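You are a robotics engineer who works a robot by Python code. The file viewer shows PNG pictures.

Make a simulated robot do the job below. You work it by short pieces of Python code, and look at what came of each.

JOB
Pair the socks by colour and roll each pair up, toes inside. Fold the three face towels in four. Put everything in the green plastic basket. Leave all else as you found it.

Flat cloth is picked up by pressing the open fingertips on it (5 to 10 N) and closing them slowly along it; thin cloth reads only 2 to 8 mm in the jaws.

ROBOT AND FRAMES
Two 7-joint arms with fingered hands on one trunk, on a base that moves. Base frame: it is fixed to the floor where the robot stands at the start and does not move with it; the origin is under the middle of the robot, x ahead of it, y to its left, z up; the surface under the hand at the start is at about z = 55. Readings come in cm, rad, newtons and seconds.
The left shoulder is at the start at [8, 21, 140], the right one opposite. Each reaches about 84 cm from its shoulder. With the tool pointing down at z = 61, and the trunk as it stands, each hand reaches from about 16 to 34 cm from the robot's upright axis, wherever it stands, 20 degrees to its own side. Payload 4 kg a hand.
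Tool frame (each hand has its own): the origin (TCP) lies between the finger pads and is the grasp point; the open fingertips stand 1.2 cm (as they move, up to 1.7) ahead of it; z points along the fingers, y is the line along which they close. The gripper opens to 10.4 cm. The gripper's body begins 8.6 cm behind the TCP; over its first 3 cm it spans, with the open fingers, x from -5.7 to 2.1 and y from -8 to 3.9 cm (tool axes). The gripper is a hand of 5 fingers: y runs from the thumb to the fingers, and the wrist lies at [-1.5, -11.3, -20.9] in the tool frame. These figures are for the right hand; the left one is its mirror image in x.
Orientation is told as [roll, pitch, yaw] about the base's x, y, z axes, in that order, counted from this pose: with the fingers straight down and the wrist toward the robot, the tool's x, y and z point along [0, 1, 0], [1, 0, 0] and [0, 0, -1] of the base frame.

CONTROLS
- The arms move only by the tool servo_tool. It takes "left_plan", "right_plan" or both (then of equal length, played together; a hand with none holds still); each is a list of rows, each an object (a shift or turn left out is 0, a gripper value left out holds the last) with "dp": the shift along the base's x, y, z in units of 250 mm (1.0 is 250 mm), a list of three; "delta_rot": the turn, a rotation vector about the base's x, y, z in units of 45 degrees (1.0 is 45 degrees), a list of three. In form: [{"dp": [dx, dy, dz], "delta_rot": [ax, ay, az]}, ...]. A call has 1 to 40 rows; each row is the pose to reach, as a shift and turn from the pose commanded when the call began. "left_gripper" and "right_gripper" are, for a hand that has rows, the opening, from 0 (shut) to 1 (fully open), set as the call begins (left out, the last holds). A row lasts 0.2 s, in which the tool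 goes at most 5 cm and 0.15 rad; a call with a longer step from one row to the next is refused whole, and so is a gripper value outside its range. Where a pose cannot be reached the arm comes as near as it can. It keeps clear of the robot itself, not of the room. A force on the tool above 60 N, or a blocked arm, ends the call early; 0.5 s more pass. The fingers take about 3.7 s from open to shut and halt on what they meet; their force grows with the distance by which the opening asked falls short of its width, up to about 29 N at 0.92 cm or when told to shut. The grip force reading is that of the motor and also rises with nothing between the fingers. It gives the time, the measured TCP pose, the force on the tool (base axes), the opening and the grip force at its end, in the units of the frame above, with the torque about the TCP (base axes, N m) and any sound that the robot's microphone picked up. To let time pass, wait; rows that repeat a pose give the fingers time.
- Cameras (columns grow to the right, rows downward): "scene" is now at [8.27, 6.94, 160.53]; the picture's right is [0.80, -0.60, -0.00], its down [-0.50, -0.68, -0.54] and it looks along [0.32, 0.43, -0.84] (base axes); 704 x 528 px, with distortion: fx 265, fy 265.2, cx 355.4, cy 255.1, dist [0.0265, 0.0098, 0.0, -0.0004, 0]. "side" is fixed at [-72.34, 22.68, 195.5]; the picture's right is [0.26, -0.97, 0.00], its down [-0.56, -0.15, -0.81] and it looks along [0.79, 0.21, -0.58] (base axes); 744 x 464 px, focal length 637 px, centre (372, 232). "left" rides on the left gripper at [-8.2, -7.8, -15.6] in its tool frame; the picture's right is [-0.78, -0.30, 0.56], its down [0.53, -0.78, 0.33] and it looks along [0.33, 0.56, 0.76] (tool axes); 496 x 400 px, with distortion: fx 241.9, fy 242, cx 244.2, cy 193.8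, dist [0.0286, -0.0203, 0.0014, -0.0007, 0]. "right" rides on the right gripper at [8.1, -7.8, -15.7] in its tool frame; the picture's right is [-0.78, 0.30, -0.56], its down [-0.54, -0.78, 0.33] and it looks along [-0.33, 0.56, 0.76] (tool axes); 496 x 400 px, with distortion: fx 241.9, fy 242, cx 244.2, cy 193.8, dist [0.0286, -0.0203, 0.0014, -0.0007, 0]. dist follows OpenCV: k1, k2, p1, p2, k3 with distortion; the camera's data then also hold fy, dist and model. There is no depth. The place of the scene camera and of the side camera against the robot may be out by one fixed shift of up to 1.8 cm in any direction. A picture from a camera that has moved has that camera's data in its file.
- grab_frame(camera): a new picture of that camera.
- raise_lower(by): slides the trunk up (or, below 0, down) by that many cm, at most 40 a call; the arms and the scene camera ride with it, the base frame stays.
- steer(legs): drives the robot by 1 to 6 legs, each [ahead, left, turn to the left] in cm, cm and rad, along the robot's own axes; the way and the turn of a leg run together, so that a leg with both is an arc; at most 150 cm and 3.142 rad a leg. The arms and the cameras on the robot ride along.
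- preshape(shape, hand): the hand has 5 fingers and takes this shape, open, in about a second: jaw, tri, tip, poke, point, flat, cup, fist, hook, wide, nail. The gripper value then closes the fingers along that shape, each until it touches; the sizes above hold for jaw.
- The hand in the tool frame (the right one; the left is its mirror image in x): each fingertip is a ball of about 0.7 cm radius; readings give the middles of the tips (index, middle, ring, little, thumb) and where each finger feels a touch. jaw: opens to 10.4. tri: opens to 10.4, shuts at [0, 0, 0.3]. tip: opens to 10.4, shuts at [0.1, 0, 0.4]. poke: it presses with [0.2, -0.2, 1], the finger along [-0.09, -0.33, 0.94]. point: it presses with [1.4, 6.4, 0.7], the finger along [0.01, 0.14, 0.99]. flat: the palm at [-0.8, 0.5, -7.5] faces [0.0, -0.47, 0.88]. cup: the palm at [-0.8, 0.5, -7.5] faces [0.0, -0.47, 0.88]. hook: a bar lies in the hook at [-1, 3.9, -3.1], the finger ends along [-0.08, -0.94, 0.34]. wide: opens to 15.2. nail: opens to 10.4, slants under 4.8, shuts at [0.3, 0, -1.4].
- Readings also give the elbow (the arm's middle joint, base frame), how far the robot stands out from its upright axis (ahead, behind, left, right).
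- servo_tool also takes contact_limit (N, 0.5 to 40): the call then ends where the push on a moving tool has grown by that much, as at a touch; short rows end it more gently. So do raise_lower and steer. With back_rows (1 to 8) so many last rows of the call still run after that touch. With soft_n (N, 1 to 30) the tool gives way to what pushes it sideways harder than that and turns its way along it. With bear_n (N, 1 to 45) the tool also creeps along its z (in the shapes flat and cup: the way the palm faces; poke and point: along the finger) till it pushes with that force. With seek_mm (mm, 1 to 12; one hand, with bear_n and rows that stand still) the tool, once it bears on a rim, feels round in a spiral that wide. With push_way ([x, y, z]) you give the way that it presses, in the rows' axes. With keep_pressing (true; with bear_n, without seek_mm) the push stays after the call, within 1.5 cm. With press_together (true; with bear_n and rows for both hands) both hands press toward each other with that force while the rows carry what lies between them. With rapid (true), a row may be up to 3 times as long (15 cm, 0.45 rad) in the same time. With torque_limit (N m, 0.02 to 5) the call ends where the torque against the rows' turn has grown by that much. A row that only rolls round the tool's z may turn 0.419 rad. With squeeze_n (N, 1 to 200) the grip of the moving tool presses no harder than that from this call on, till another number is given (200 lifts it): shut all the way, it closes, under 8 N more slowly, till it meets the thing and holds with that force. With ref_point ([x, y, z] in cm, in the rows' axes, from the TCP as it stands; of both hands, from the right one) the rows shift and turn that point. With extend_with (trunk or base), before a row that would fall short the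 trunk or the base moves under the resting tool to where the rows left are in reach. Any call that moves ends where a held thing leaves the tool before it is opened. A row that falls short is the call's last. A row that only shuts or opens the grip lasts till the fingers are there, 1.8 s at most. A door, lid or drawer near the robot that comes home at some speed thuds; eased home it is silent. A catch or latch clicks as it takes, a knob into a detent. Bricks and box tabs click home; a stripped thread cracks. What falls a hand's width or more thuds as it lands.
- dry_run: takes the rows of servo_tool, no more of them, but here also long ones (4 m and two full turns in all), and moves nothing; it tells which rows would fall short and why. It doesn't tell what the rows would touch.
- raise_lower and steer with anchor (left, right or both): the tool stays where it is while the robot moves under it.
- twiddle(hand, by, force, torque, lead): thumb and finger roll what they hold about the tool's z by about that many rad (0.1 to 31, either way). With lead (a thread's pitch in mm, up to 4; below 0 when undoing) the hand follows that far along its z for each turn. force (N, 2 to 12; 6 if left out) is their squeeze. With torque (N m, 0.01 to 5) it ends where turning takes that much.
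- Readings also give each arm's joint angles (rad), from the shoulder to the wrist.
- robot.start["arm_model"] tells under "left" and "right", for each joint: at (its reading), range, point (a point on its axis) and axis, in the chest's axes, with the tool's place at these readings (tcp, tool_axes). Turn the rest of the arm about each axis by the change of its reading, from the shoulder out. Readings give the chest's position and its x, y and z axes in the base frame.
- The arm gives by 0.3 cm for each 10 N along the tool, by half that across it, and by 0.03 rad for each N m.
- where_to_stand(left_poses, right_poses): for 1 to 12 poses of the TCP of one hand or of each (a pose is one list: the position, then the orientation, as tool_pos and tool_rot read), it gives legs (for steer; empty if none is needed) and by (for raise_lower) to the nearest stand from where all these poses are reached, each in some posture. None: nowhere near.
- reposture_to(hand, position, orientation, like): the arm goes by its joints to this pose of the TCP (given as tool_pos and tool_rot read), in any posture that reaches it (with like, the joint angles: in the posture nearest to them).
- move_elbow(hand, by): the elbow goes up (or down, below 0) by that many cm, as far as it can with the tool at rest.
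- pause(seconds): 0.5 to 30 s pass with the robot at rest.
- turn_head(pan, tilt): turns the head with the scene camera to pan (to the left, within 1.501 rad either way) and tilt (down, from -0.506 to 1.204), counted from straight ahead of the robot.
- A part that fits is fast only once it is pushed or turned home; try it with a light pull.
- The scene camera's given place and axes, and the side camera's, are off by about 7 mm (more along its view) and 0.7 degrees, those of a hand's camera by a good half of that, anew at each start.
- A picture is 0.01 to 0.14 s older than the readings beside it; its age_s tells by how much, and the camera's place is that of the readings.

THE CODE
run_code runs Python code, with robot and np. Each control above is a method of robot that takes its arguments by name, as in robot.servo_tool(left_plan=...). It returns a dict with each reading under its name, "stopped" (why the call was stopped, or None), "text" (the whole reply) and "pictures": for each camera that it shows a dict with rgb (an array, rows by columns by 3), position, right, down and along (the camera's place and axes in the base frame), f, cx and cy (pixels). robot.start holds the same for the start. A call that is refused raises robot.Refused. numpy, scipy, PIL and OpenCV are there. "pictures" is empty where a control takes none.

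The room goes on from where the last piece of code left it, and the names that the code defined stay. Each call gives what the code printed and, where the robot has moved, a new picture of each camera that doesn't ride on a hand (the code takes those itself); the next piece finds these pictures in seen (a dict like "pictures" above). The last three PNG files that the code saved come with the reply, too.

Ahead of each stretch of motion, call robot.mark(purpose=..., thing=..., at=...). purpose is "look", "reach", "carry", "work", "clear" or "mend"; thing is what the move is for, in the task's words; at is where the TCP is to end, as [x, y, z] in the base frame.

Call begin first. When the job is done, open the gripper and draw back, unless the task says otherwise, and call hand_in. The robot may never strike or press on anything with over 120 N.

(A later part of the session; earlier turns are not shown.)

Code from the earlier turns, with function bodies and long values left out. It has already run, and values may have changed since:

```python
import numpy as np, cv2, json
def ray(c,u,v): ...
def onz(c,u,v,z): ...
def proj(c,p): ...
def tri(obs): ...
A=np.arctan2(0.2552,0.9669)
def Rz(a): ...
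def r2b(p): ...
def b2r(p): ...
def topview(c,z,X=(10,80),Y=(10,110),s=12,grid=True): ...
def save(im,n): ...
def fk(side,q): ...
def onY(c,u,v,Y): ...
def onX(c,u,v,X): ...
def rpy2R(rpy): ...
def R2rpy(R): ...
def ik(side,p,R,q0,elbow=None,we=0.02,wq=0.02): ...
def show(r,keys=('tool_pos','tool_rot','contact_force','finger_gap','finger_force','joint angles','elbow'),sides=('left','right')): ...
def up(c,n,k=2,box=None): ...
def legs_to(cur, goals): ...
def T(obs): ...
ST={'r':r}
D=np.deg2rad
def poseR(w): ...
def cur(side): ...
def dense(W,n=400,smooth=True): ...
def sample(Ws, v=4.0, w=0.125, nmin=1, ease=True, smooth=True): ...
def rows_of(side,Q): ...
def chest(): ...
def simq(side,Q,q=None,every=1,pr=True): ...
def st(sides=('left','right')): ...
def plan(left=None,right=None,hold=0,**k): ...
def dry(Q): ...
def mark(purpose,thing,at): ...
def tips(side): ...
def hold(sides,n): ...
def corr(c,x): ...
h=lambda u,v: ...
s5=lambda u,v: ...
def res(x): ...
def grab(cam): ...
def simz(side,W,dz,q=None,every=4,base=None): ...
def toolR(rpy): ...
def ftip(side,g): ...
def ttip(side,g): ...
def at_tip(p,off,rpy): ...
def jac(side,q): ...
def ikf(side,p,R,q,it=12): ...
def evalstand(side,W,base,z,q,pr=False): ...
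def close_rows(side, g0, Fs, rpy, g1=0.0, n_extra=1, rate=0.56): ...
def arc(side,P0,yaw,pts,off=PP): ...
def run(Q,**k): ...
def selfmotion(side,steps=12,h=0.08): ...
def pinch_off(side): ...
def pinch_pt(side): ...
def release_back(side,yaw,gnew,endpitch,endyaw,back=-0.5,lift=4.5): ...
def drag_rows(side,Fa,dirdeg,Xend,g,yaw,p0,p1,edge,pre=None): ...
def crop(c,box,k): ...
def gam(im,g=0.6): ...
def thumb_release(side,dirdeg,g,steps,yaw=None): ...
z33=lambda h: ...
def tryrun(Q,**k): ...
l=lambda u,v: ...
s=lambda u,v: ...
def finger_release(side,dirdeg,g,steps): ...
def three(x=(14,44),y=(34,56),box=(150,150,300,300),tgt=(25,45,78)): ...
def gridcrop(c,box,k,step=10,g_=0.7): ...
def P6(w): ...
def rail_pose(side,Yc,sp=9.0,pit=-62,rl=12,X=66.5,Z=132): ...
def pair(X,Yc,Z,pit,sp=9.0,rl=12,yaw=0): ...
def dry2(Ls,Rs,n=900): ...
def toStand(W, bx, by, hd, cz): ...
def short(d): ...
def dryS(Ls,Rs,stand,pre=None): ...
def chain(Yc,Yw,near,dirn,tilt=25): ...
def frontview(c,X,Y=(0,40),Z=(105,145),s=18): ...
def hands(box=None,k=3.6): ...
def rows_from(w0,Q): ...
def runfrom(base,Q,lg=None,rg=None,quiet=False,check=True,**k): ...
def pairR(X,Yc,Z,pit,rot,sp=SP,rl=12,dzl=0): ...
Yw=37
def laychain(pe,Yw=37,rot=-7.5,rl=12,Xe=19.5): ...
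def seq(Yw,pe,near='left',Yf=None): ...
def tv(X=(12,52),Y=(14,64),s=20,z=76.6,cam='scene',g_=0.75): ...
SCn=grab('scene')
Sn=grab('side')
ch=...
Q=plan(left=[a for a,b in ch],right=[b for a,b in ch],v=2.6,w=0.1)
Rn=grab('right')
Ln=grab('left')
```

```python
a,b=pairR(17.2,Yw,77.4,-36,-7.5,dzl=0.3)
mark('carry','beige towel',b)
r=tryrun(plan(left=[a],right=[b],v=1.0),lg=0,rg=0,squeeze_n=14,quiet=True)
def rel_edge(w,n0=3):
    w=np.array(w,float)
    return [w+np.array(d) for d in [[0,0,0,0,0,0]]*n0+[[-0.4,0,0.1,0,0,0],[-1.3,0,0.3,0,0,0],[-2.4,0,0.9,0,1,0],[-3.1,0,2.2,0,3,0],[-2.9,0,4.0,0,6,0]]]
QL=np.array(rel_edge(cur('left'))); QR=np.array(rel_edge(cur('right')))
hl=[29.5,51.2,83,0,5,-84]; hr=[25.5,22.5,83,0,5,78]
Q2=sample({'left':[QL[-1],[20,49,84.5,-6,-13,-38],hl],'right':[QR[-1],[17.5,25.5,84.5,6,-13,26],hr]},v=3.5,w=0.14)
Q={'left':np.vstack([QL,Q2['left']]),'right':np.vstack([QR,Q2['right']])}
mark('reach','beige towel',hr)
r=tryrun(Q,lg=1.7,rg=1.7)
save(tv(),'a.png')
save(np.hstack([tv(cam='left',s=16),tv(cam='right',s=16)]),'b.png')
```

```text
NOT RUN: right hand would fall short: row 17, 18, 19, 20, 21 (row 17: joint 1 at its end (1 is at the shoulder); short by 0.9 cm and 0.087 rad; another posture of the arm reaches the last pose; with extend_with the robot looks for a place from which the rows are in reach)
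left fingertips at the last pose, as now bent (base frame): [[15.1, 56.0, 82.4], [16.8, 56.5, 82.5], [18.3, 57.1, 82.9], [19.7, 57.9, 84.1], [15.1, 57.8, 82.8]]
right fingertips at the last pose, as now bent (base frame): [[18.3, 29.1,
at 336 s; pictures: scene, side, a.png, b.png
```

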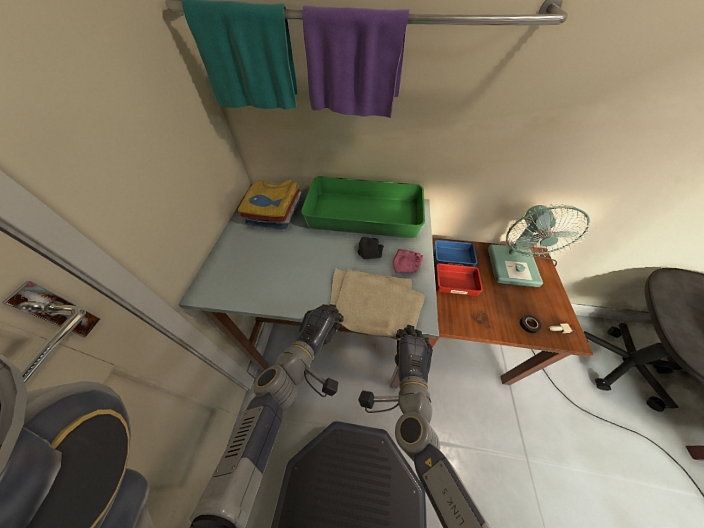

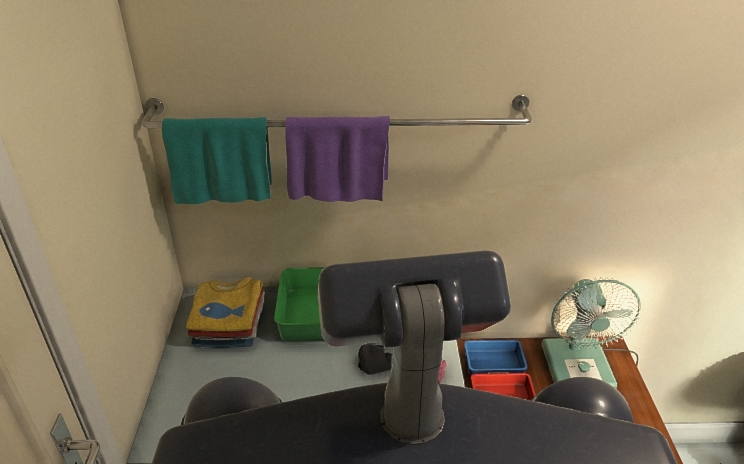

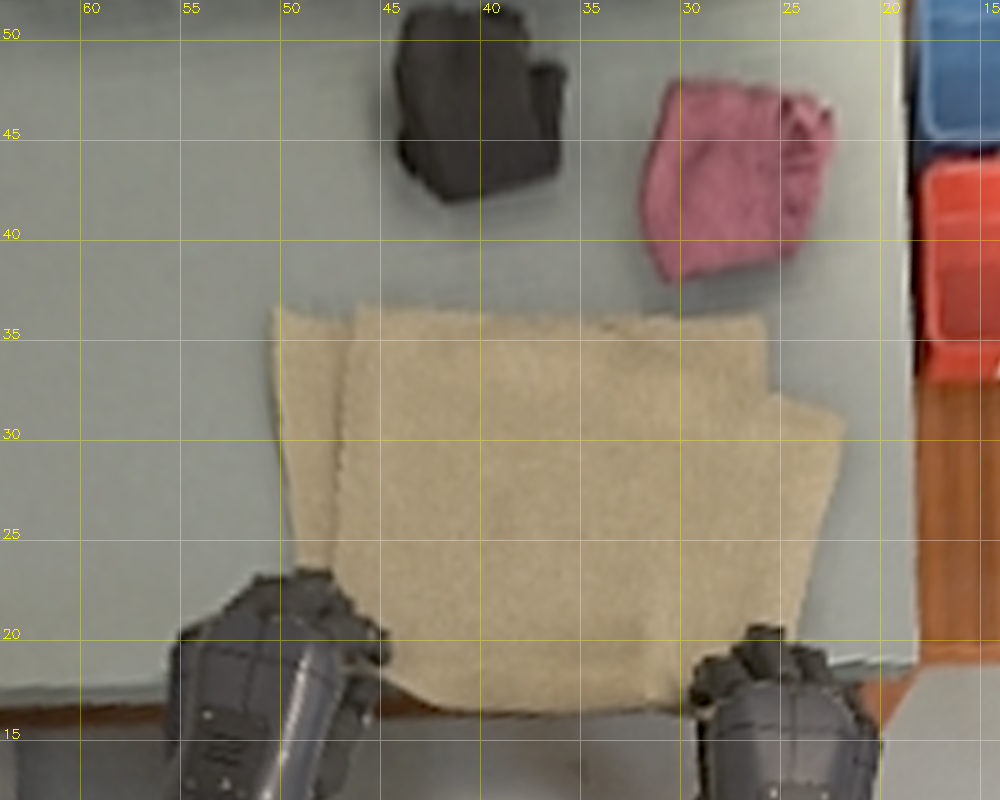

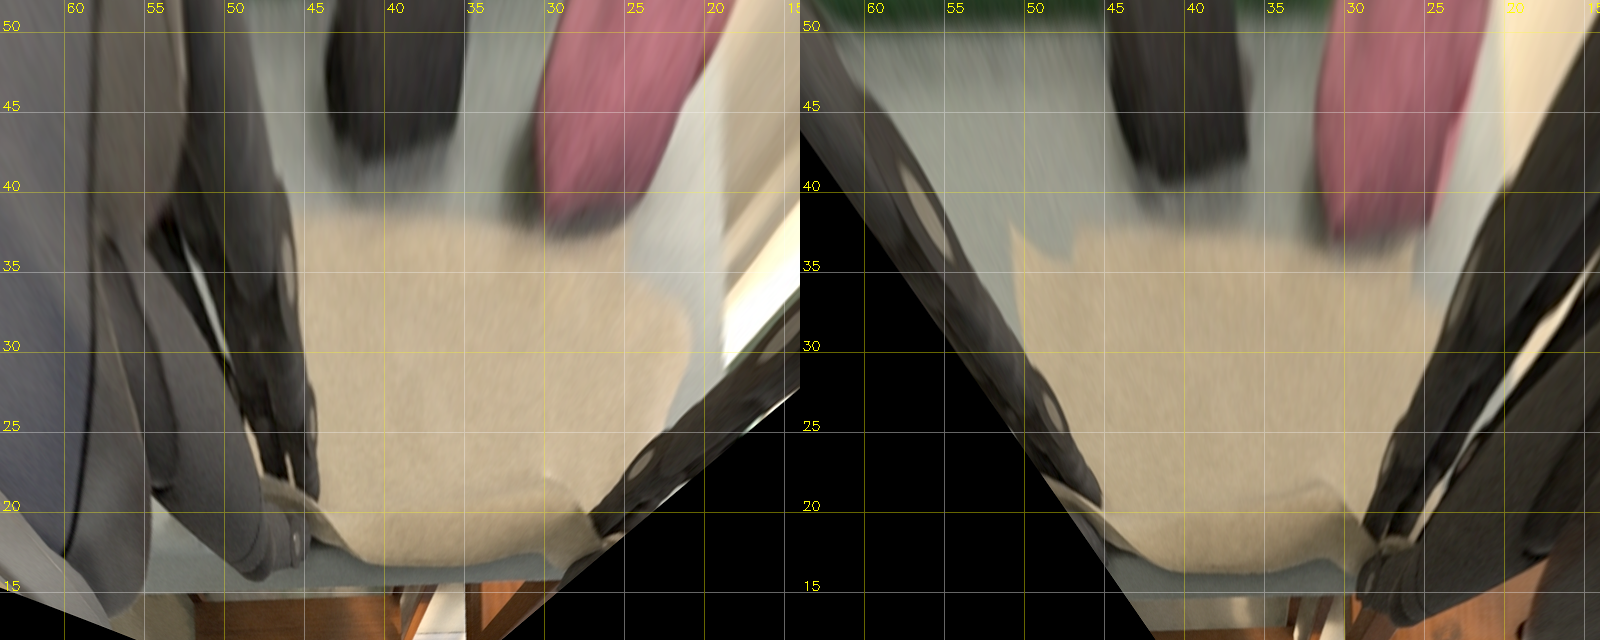

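```python
def dr(Q): return short(robot.dry_run(**{s+'_plan':rows_of(s,q) for s,q in Q.items()}))
for mid in ([17.5,25.5,84.5,6,-13,26],[22,27,85,3,-5,5],[24,30,86,0,0,10],[20,28,85,5,-5,20]):
  for hr in ([25.5,22.5,83,0,5,78],[27,23,83,0,3,55],[27.5,23,83,-3,0,-20]):
    Q2=sample({'right':[QR[-1],mid,hr]},v=3.5,w=0.14)
    Qr={'right':np.vstack([QR,Q2['right']])}
    print(mid,hr,dr(Qr)[:120], simq('right',Qr['right'],pr=False).round(2))
```

```text
[17.5, 25.5, 84.5, 6, -13, 26] [25.5, 22.5, 83, 0, 5, 78] right : row 17, 18, 19, 20, 21 (row 17: joint 1 at its end (1 is at the shoulder); short by 0.9 cm and 0.087 rad [-1.87 -0.54  1.57  1.61  1.06 -1.08 -1.13]
[17.5, 25.5, 84.5, 6, -13, 26] [27, 23, 83, 0, 3, 55] right : row 16, 17, 18 (row 16: joint 1 at its end (1 is at the shoulder); short by 1.5 cm and 0.087 rad [-1.87 -0.48  1.57  1.62  0.87 -0.94 -0.73]
[17.5, 25.5, 84.5, 6, -13, 26] [27.5, 23, 83, -3, 0, -20] OK [-1.24  0.51  1.28  1.52 -0.74 -1.07  0.34]
[22, 27, 85, 3, -5, 5] [25.5, 22.5, 83, 0, 5, 78] OK [ 0.15  0.46 -0.15  1.28  0.61 -1.6  -1.31]
[22, 27, 85, 3, -5, 5] [27, 23, 83, 0, 3, 55] OK [ 0.12  0.36 -0.12  1.39  0.52 -1.4  -0.95]
[22, 27, 85, 3, -5, 5] [27.5, 23, 83, -3, 0, -20] OK [-0.39  0.24  0.06  1.52 -0.46 -1.29  0.69]
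[24, 30, 86, 0, 0, 10] [25.5, 22.5, 83, 0, 5, 78] OK [ 0.25  0.47 -0.3   1.28  0.67 -1.57 -1.27]
[24, 30, 86, 0, 0, 10] [27, 23, 83, 0, 3, 55] OK [ 0.23  0.37 -0.27  1.39  0.56 -1.38 -0.92]
[24, 30, 86, 0, 0, 10] [27.5, 23, 83, -3, 0, -20] OK [-0.33  0.24 -0.02  1.52 -0.45 -1.3   0.7 ]
[20, 28, 85, 5, -5, 20] [25.5, 22.5, 83, 0, 5, 78] OK [-0.09  0.46  0.2   1.28  0.46 -1.65 -1.4 ]
[20, 28, 85, 5, -5, 20] [27, 23, 83, 0, 3, 55] OK [-0.17  0.37  0.28  1.39  0.41 -1.45 -1.05]
[20, 28, 85, 5, -5, 20] [27.5, 23, 83, -3, 0, -20] OK [-0.85  0.29  0.64  1.52 -0.56 -1.23  0.57]
at 336 s; pictures: scene, side
```

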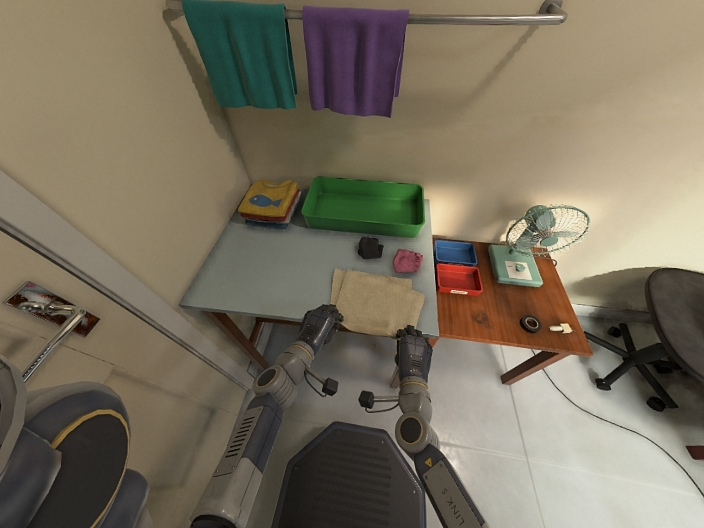

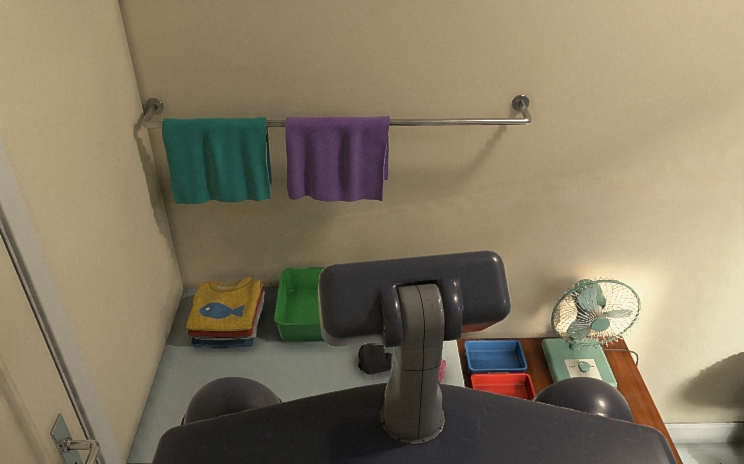

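```python
hl=[32.5,50.8,82,0,4,-84]; hr=[27.5,22.3,82,0,4,78]
Q2=sample({'left':[QL[-1],[24,46,85,-3,-4,-14],hl],'right':[QR[-1],[22,28.5,85,3,-4,8],hr]},v=3.5,w=0.14)
Q={'left':np.vstack([QL,Q2['left']]),'right':np.vstack([QR,Q2['right']])}
for s_ in Q: print(simq(s_,Q[s_],pr=False).round(2))
mark('reach','beige towel',hr)
r=tryrun(Q,lg=1.7,rg=1.7)
save(tv(),'a.png')
save(np.hstack([tv(cam='left',s=16),tv(cam='right',s=16)]),'b.png')
```

```text
[ 0.44  0.88 -0.97  0.8   1.27 -1.3  -1.39]
[ 0.16  0.51 -0.16  1.16  0.64 -1.54 -1.35]
t 342.1 stopped: None chest z 125.83
  left [32.6, 50.8, 81.9, -0.3, 3.7, -84.2] F [1.0, -1.9, -0.2] gap 1.68 gf 0.1 q [0.43, 0.86, -0.91, 0.82, 1.22, -1.33, -1.39] elb [4.0, 68.0, 105.0]
  right [27.5, 22.3, 82.0, 0.0, 3.9, 78.0] F [0.9, -0.2, -0.9] gap 1.63 gf 0.0 q [0.24, 0.51, -0.27, 1.18, 0.7, -1.53, -1.32] elb [-3.0, 11.0, 99.0]
at 342 s; pictures: scene, side, a.png, b.png
```

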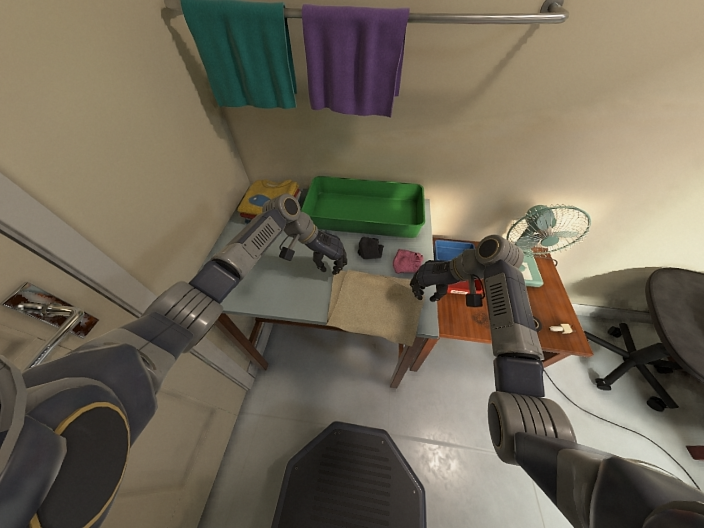

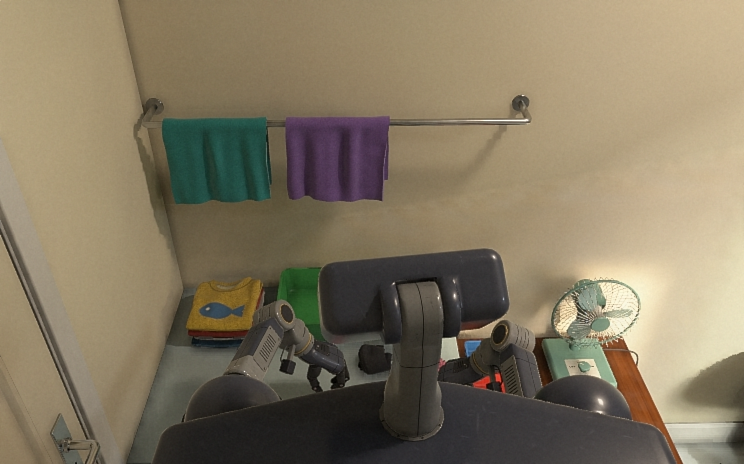

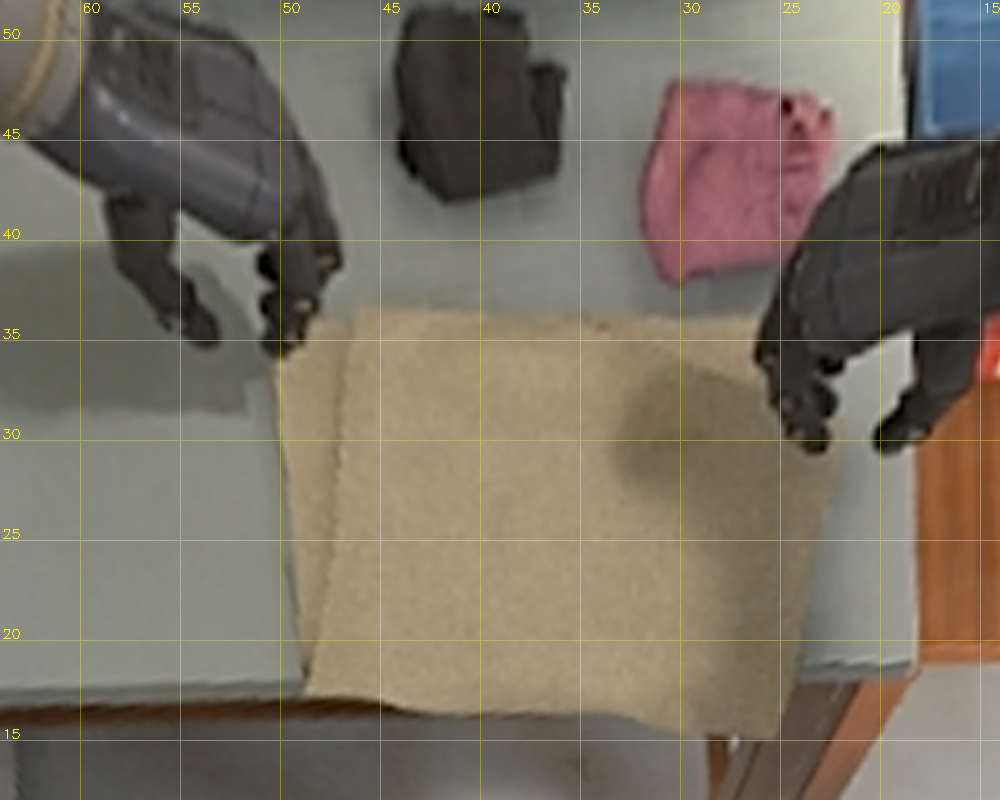

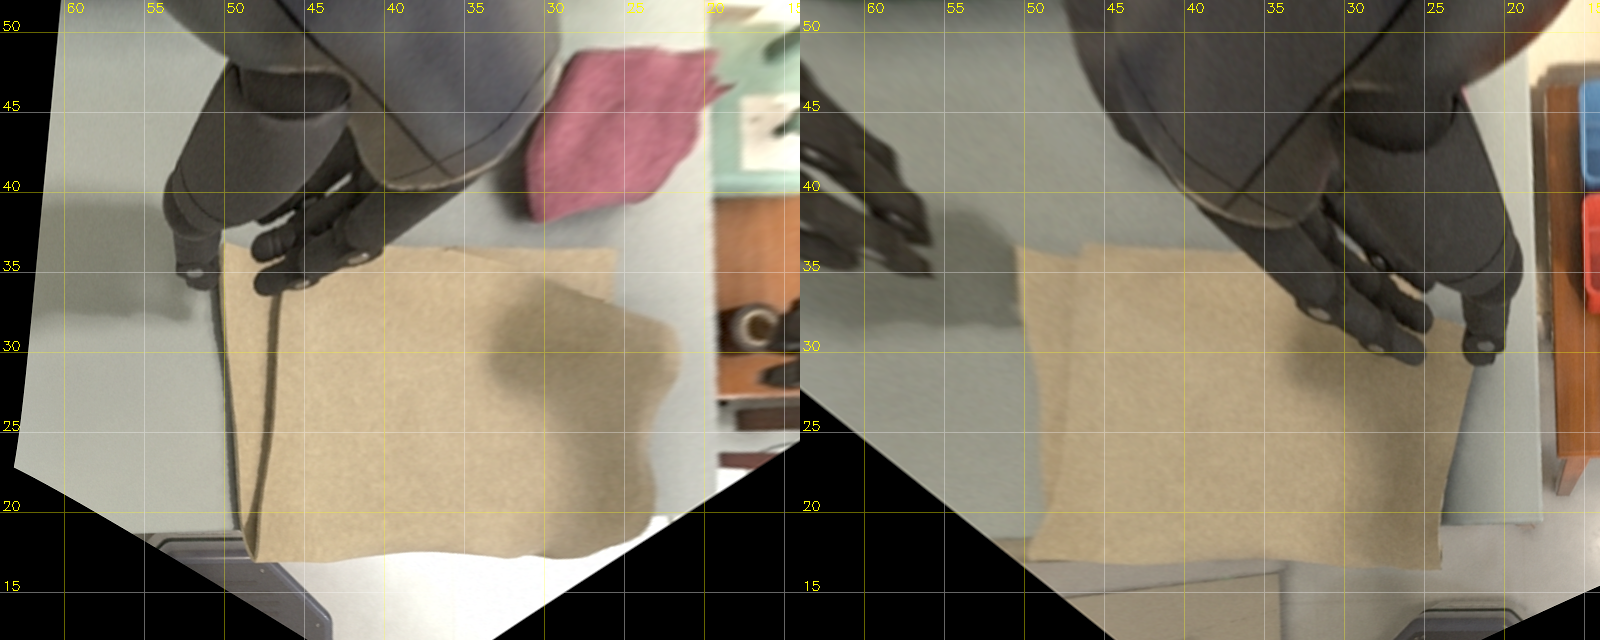

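```python
def fmid(side):
    t=np.array(ST['r'][side+'_fingertips']); return (t[0]+t[1])/2
fl,fr=fmid('left'),fmid('right'); print(fl,fr)
PL=np.array([33.6,49.5,76.85]); PR=np.array([29.2,22.85,76.85])
wl=[at_tip(PL+[0,0,h_],fl,[0,4,-85]) for h_ in (2.0,0.6,0)]; wr=[at_tip(PR+[0,0,h_],fr,[0,4,78]) for h_ in (2.0,0.6,0)]
Q=plan(left=wl,right=wr,v=1.2,hold=1)
mark('reach','beige towel',wr[-1])
r=tryrun(Q,lg=1.7,rg=1.7)
for s_ in ('left','right'): print(s_,b2r(tips(s_)).round(2).tolist())
save(hands(),'a.png')
```

```text
[0.3   1.565 0.365] [-0.24   1.615  0.34 ]
t 343.9 stopped: None chest z 125.92
  left [33.1, 51.0, 77.6, 0.1, 3.9, -85.2] F [-1.0, 0.3, 7.1] gap 1.79 gf 0.0 q [0.35, 0.87, -0.91, 0.6, 1.28, -1.23, -1.54] elb [5.0, 66.0, 106.0]
  right [28.6, 21.4, 77.5, -0.0, 3.7, 77.8] F [-0.7, 0.5, 5.1] gap 1.65 gf 0.1 q [0.23, 0.54, -0.26, 0.99, 0.71, -1.4, -1.44] elb [-2.0, 11.0, 99.0]
left [[32.61, 49.44, 77.14], [34.33, 49.58, 77.04], [35.96, 49.58, 77.31], [37.53, 49.47, 78.59], [32.89, 52.65, 77.39]]
right [[28.37, 22.96, 76.92], [30.05, 22.68, 77.06], [31.73, 22.34, 77.38], [33.24, 22.36, 78.59], [28.22, 19.79, 77.27]]
at 344 s; pictures: scene, side, a.png
```

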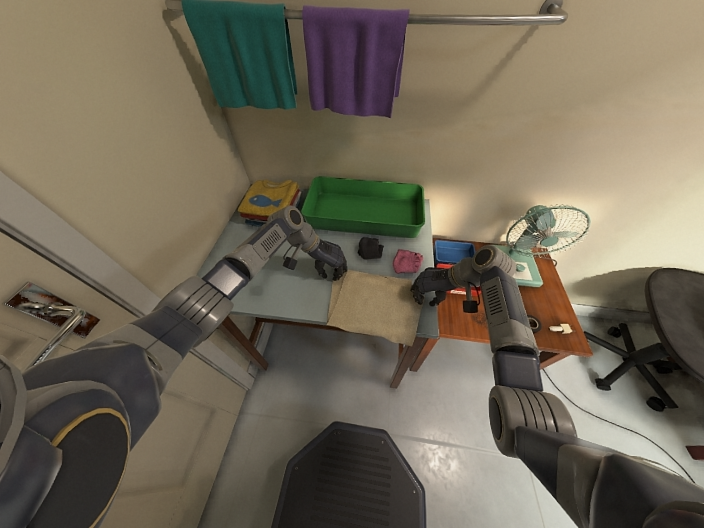

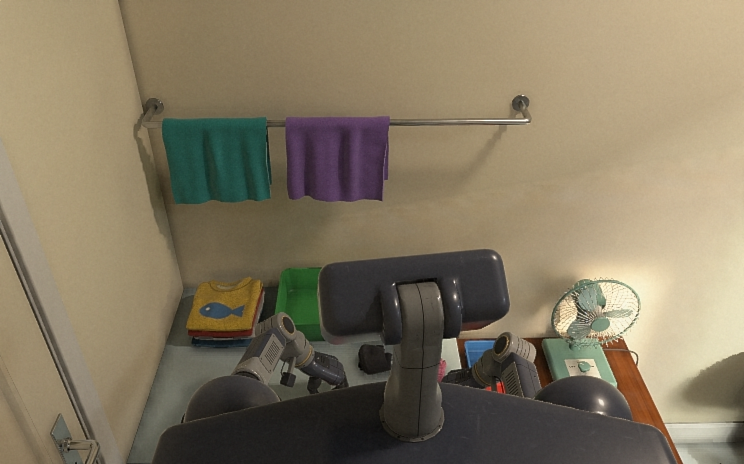

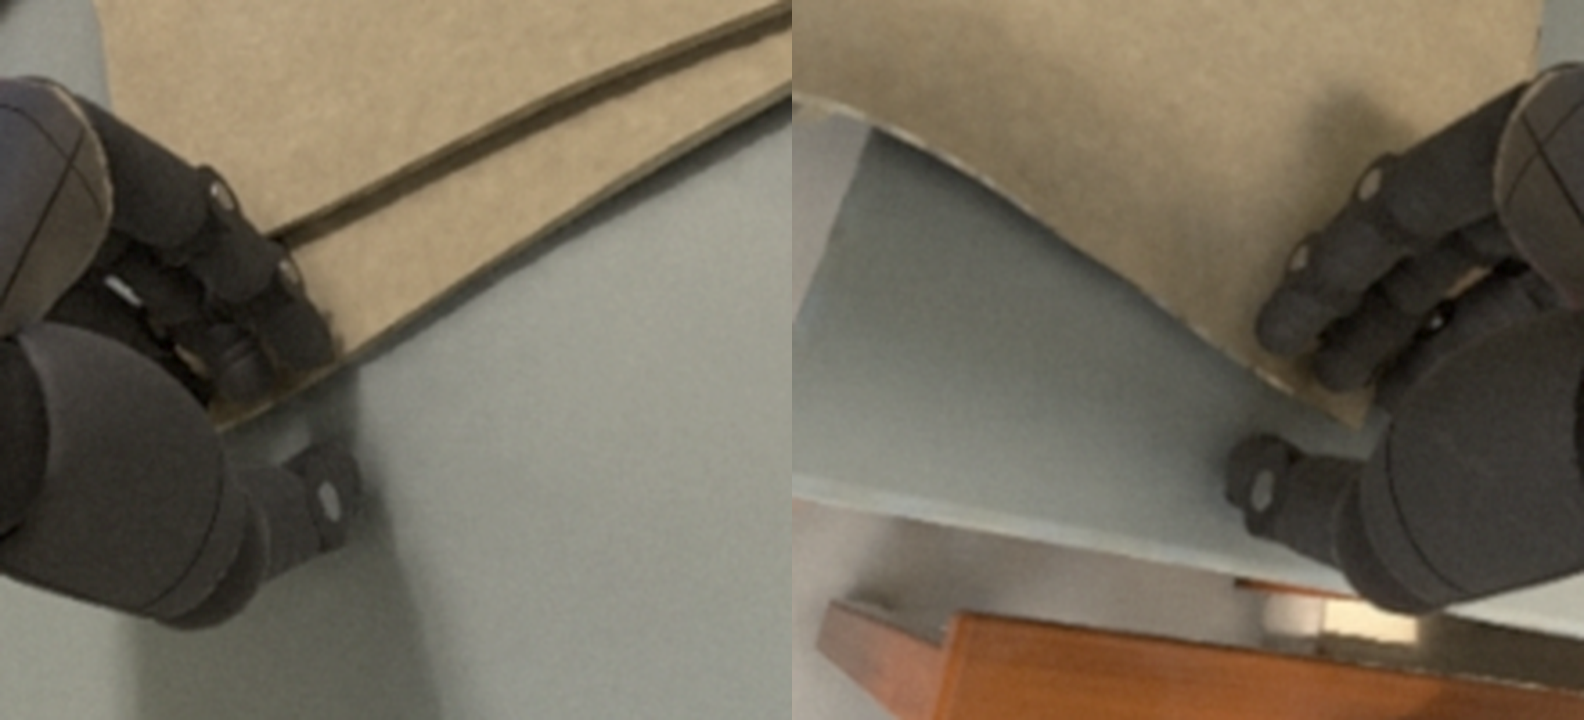

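```python
c=cur('right'); piv=np.array([17.5,48.5,0])
def about(w,piv,deg):
    w=np.array(w,float); p=Rz(D(deg))@(w[:3]-piv)+piv; return list(p)+[w[3],w[4],w[5]+deg]
Q={'right':np.array([about(c,piv,a) for a in (0.8,2.2,3.8,5.4,7,8.4,9.6,10.3)])}
mark('work','beige towel',Q['right'][-1])
r=tryrun(Q,rg=1.7)
print(b2r(tips('right')).round(2).tolist())
save(tv(),'a.png'); save(hands(),'b.png')
save(np.hstack([tv(cam='left',s=16),tv(cam='right',s=16)]),'c.png')
```

```text
t 345.9 stopped: None chest z 125.92
  right [33.3, 23.7, 77.4, 0.1, 3.8, 88.4] F [-2.8, -2.6, 5.5] gap 1.82 gf 0.1 q [0.11, 0.8, -0.27, 0.56, 0.79, -1.35, -1.64] elb [5.0, 12.0, 104.0]
[[32.74, 25.38, 76.88], [34.37, 25.31, 76.96], [36.14, 25.23, 77.32], [37.63, 25.53, 78.53], [33.16, 22.08, 77.22]]
at 346 s; pictures: scene, side, a.png, b.png, c.png
```

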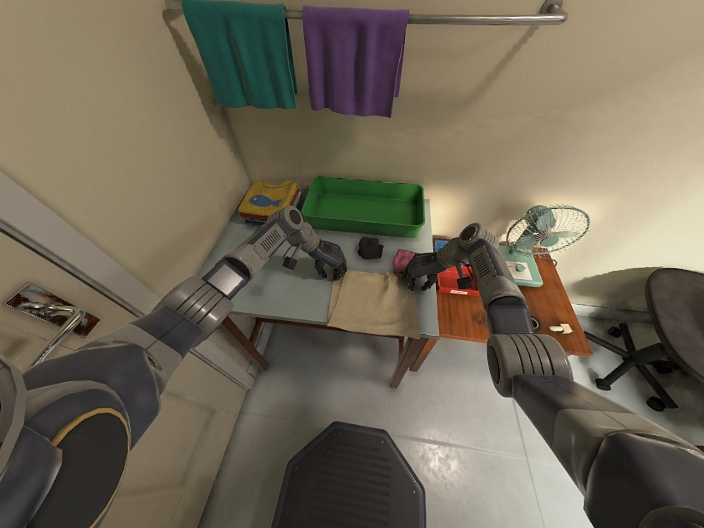

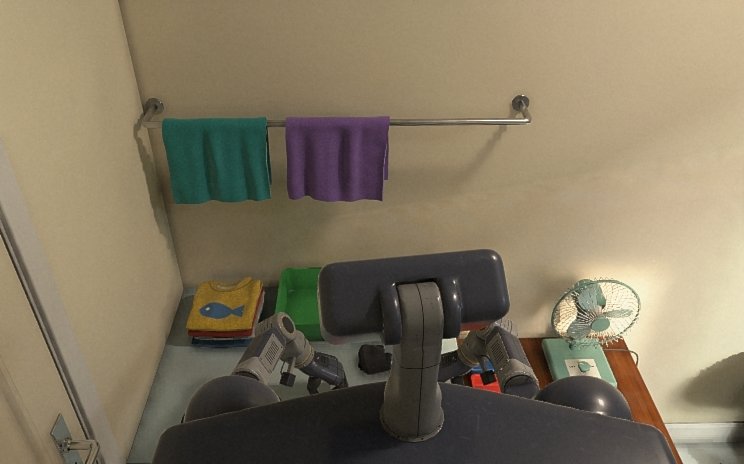

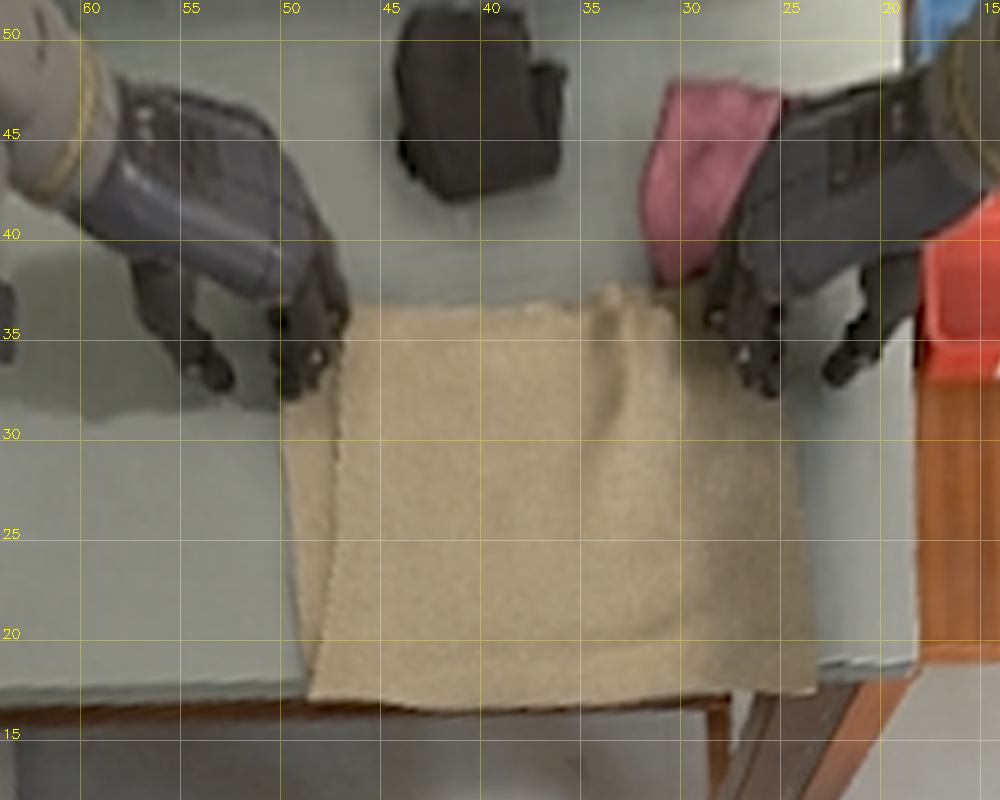

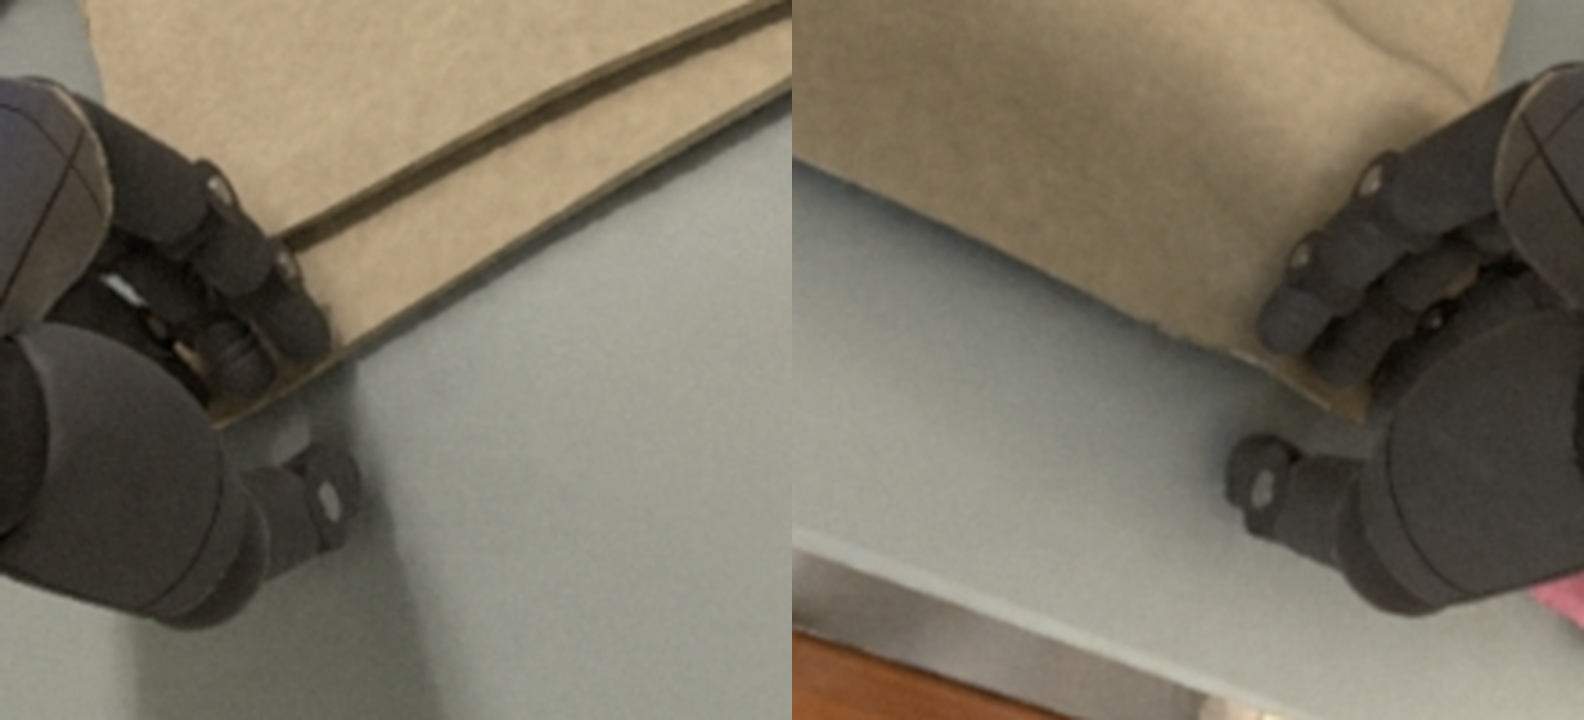

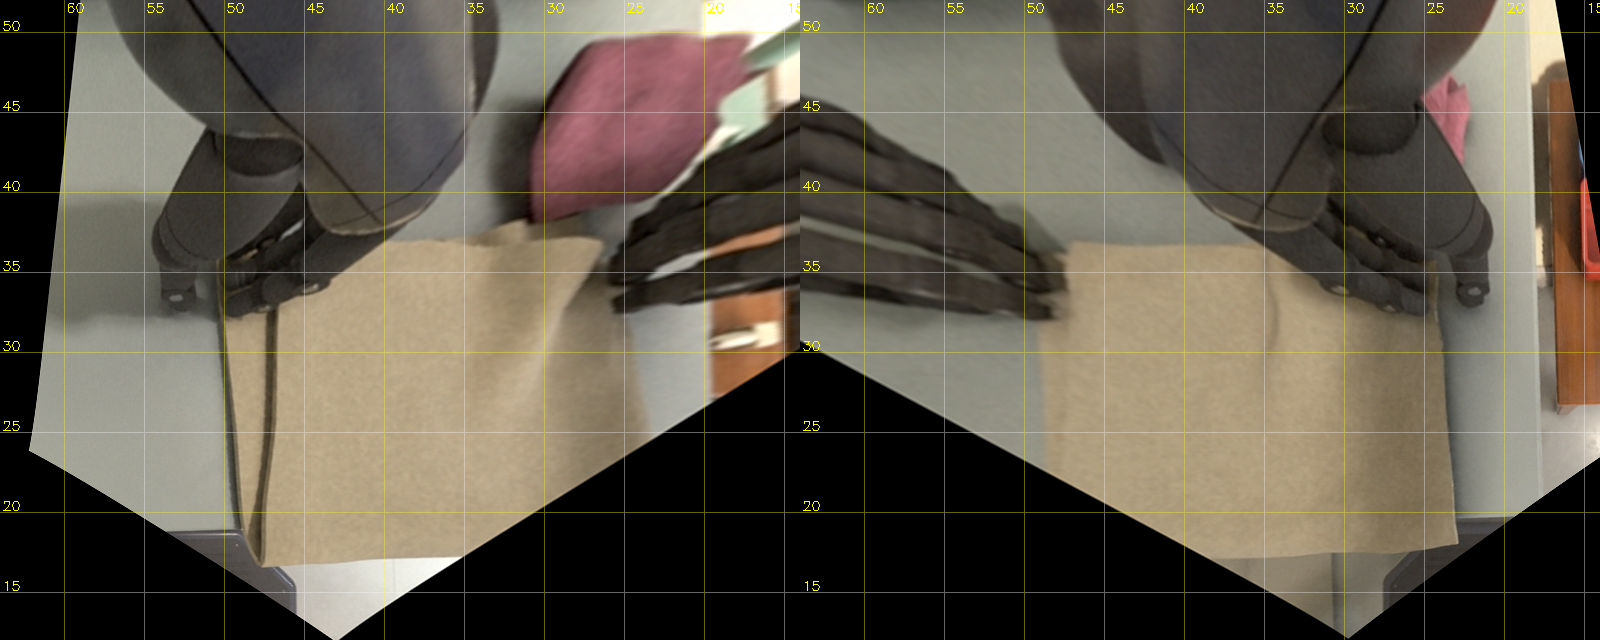

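```python
c=cur('right'); fr=fmid('right'); F0=c[:3]+toolR(c[3:])@fr; print(F0)
W=[at_tip(F0+np.array([3.1,-1.6,0])*f,fr,[c[3],c[4],c[5]-19*f]) for f in (0.12,0.32,0.55,0.78,0.93,1)]
Q={'right':np.array(W)}
mark('mend','beige towel',W[-1])
r=tryrun(Q,rg=1.7)
print(b2r(tips('right')).round(2).tolist())
save(tv(),'a.png')
save(np.hstack([tv(cam='left',s=16),tv(cam='right',s=16)]),'c.png')
```

```text
[33.55493101 25.34159575 76.92255922]
t 347.6 stopped: None chest z 125.92
  right [35.9, 22.4, 77.5, -0.2, 3.9, 69.4] F [-0.6, 0.5, 4.6] gap 1.65 gf 0.1 q [0.13, 0.77, -0.23, 0.62, 0.74, -1.21, -1.37] elb [4.0, 12.0, 103.0]
[[35.91, 24.05, 76.98], [37.53, 23.46, 77.01], [39.13, 22.91, 77.38], [40.62, 22.72, 78.6], [35.28, 20.9, 77.27]]
at 348 s; pictures: scene, side, a.png, c.png
```

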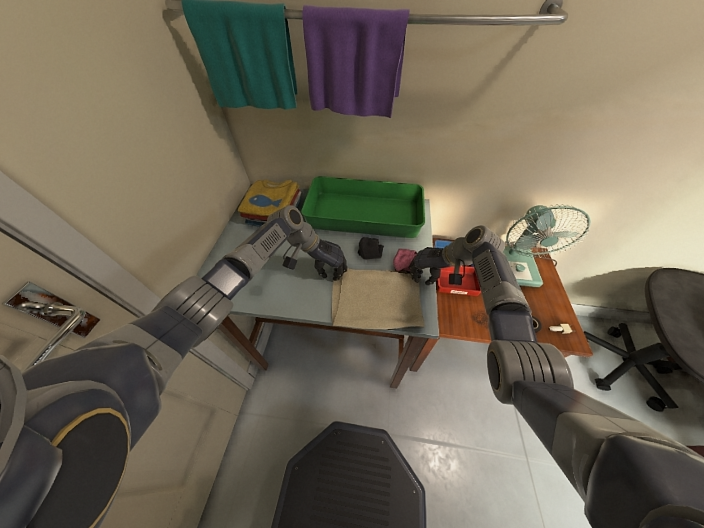

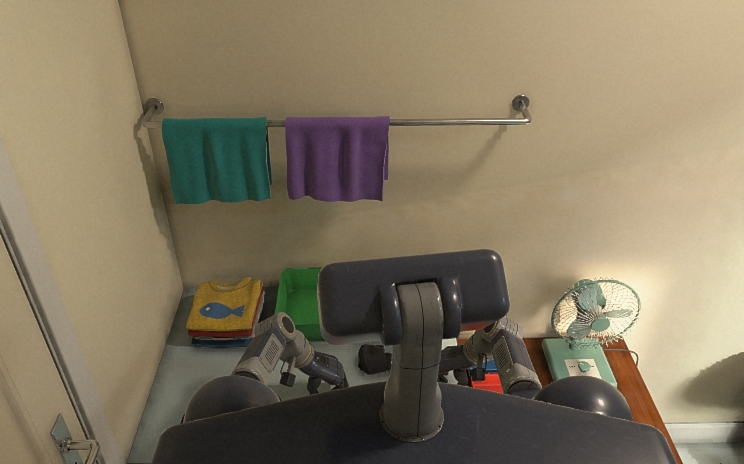

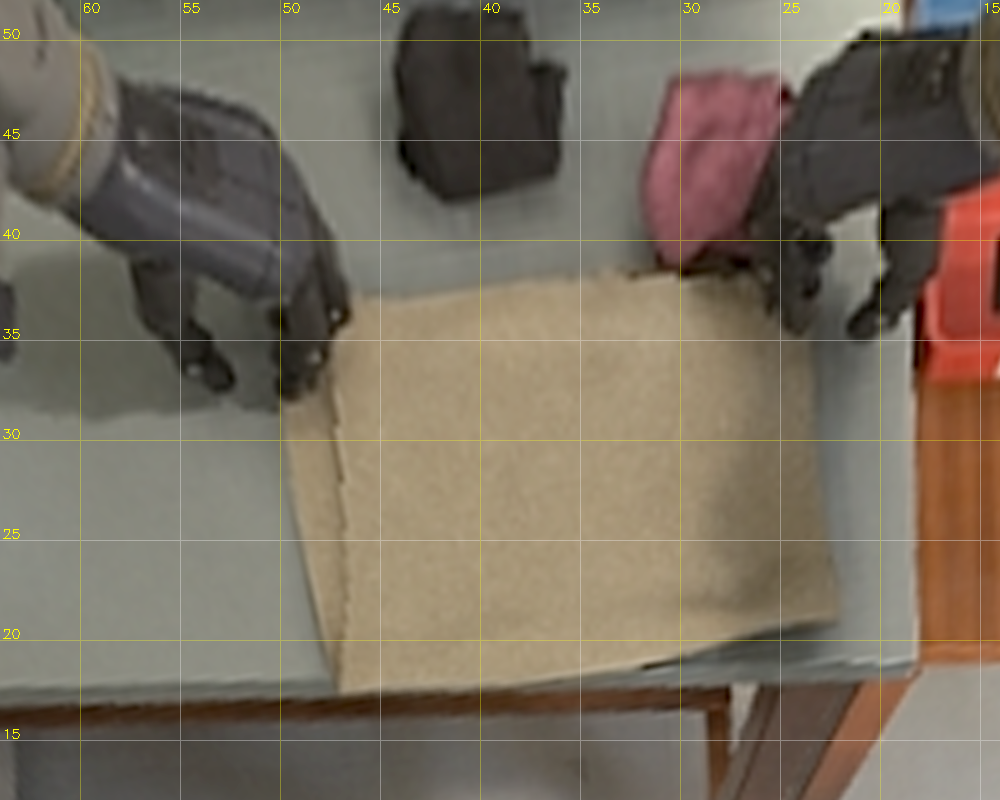

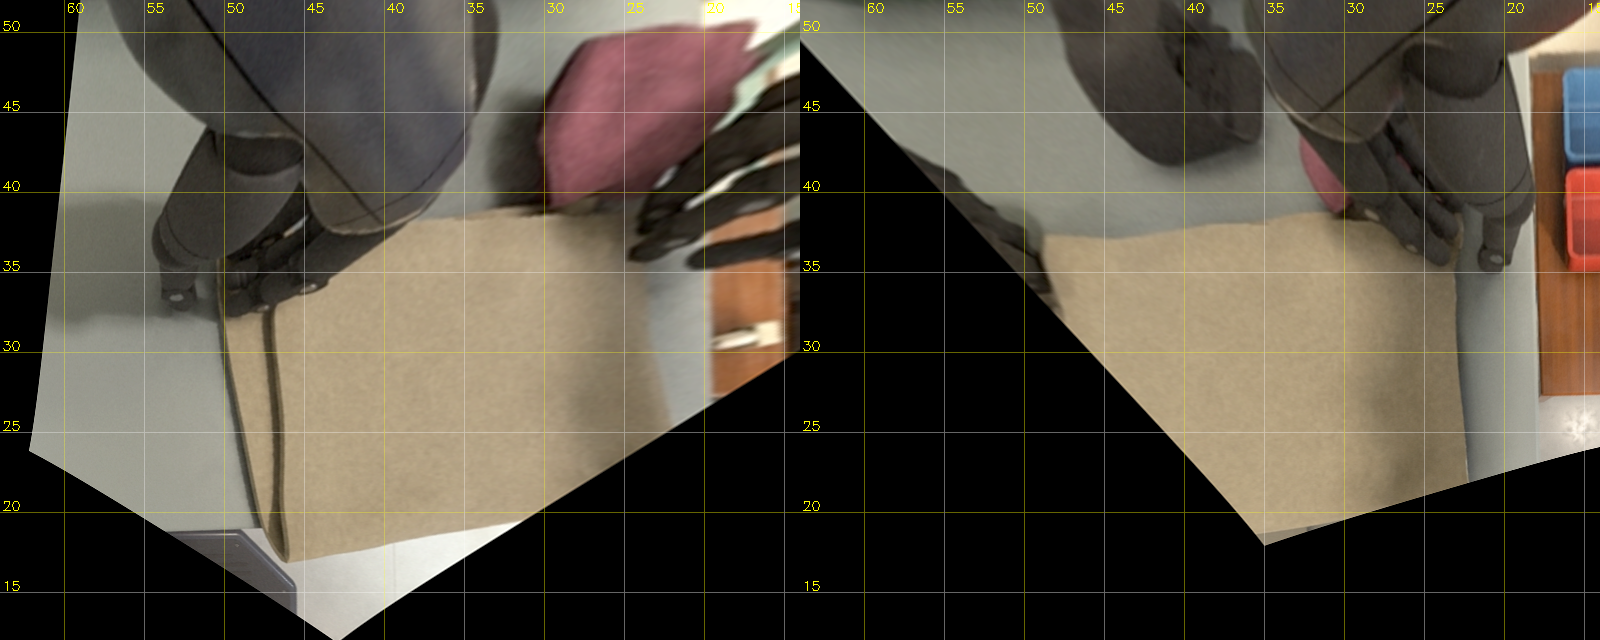

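```python
cl,cr=cur('left'),cur('right')
hl=[22.4,34.9,82.5,0,0,-83.5]; hr=[33.8,36.2,82.5,0,0,96.5]
mark('reach','beige towel',[33.8,36.2,77.6])
Q=plan(left=[cl+[-0.3,0,2.2,0,0,0],[26,44,83,0,1,-84],hl],right=[cr+[-0.4,0,2.2,0,0,0],[34.5,28,83,0,1,82],hr],v=3.2,w=0.13)
r=tryrun(Q,lg=4.4,rg=4.4,quiet=True)
if r is not None:
    legs=legs_to(ST['r']['robot x, y, heading'],[(-17,44,0)]); print(legs)
    ST['r']=robot.steer(legs=legs,anchor='both'); st()
    x,y,h_=ST['r']['robot x, y, heading']; print(b2r([x,y,0]),np.rad2deg(h_-A))
    save(tv(),'a.png')
    save(np.hstack([tv(cam='left',s=16,z=77),tv(cam='right',s=16,z=77)]),'c.png')
```

```text
[[6.541719432083577, 8.104777440548489, -0.008948442371479237]]
t 353.4 stopped: None chest z 125.89
  left [22.4, 34.9, 82.2, 0.1, 0.3, -83.4] F [1.8, 0.1, -0.8] gap 4.4 gf 0.1 q [0.23, 0.51, -1.13, 1.42, 0.82, -1.11, -0.65] elb [4.0, 70.0, 99.0]
  right [33.7, 36.0, 82.4, 0.1, 0.1, 96.2] F [-0.4, -1.2, -0.9] gap 4.37 gf 0.0 q [0.1, 0.62, -0.28, 1.01, 0.8, -1.59, -1.53] elb [7.0, 21.0, 100.0]
[-16.65774935  43.86336725   0.        ] -0.060249814029025864
at 353 s; pictures: scene, side, a.png, c.png
```

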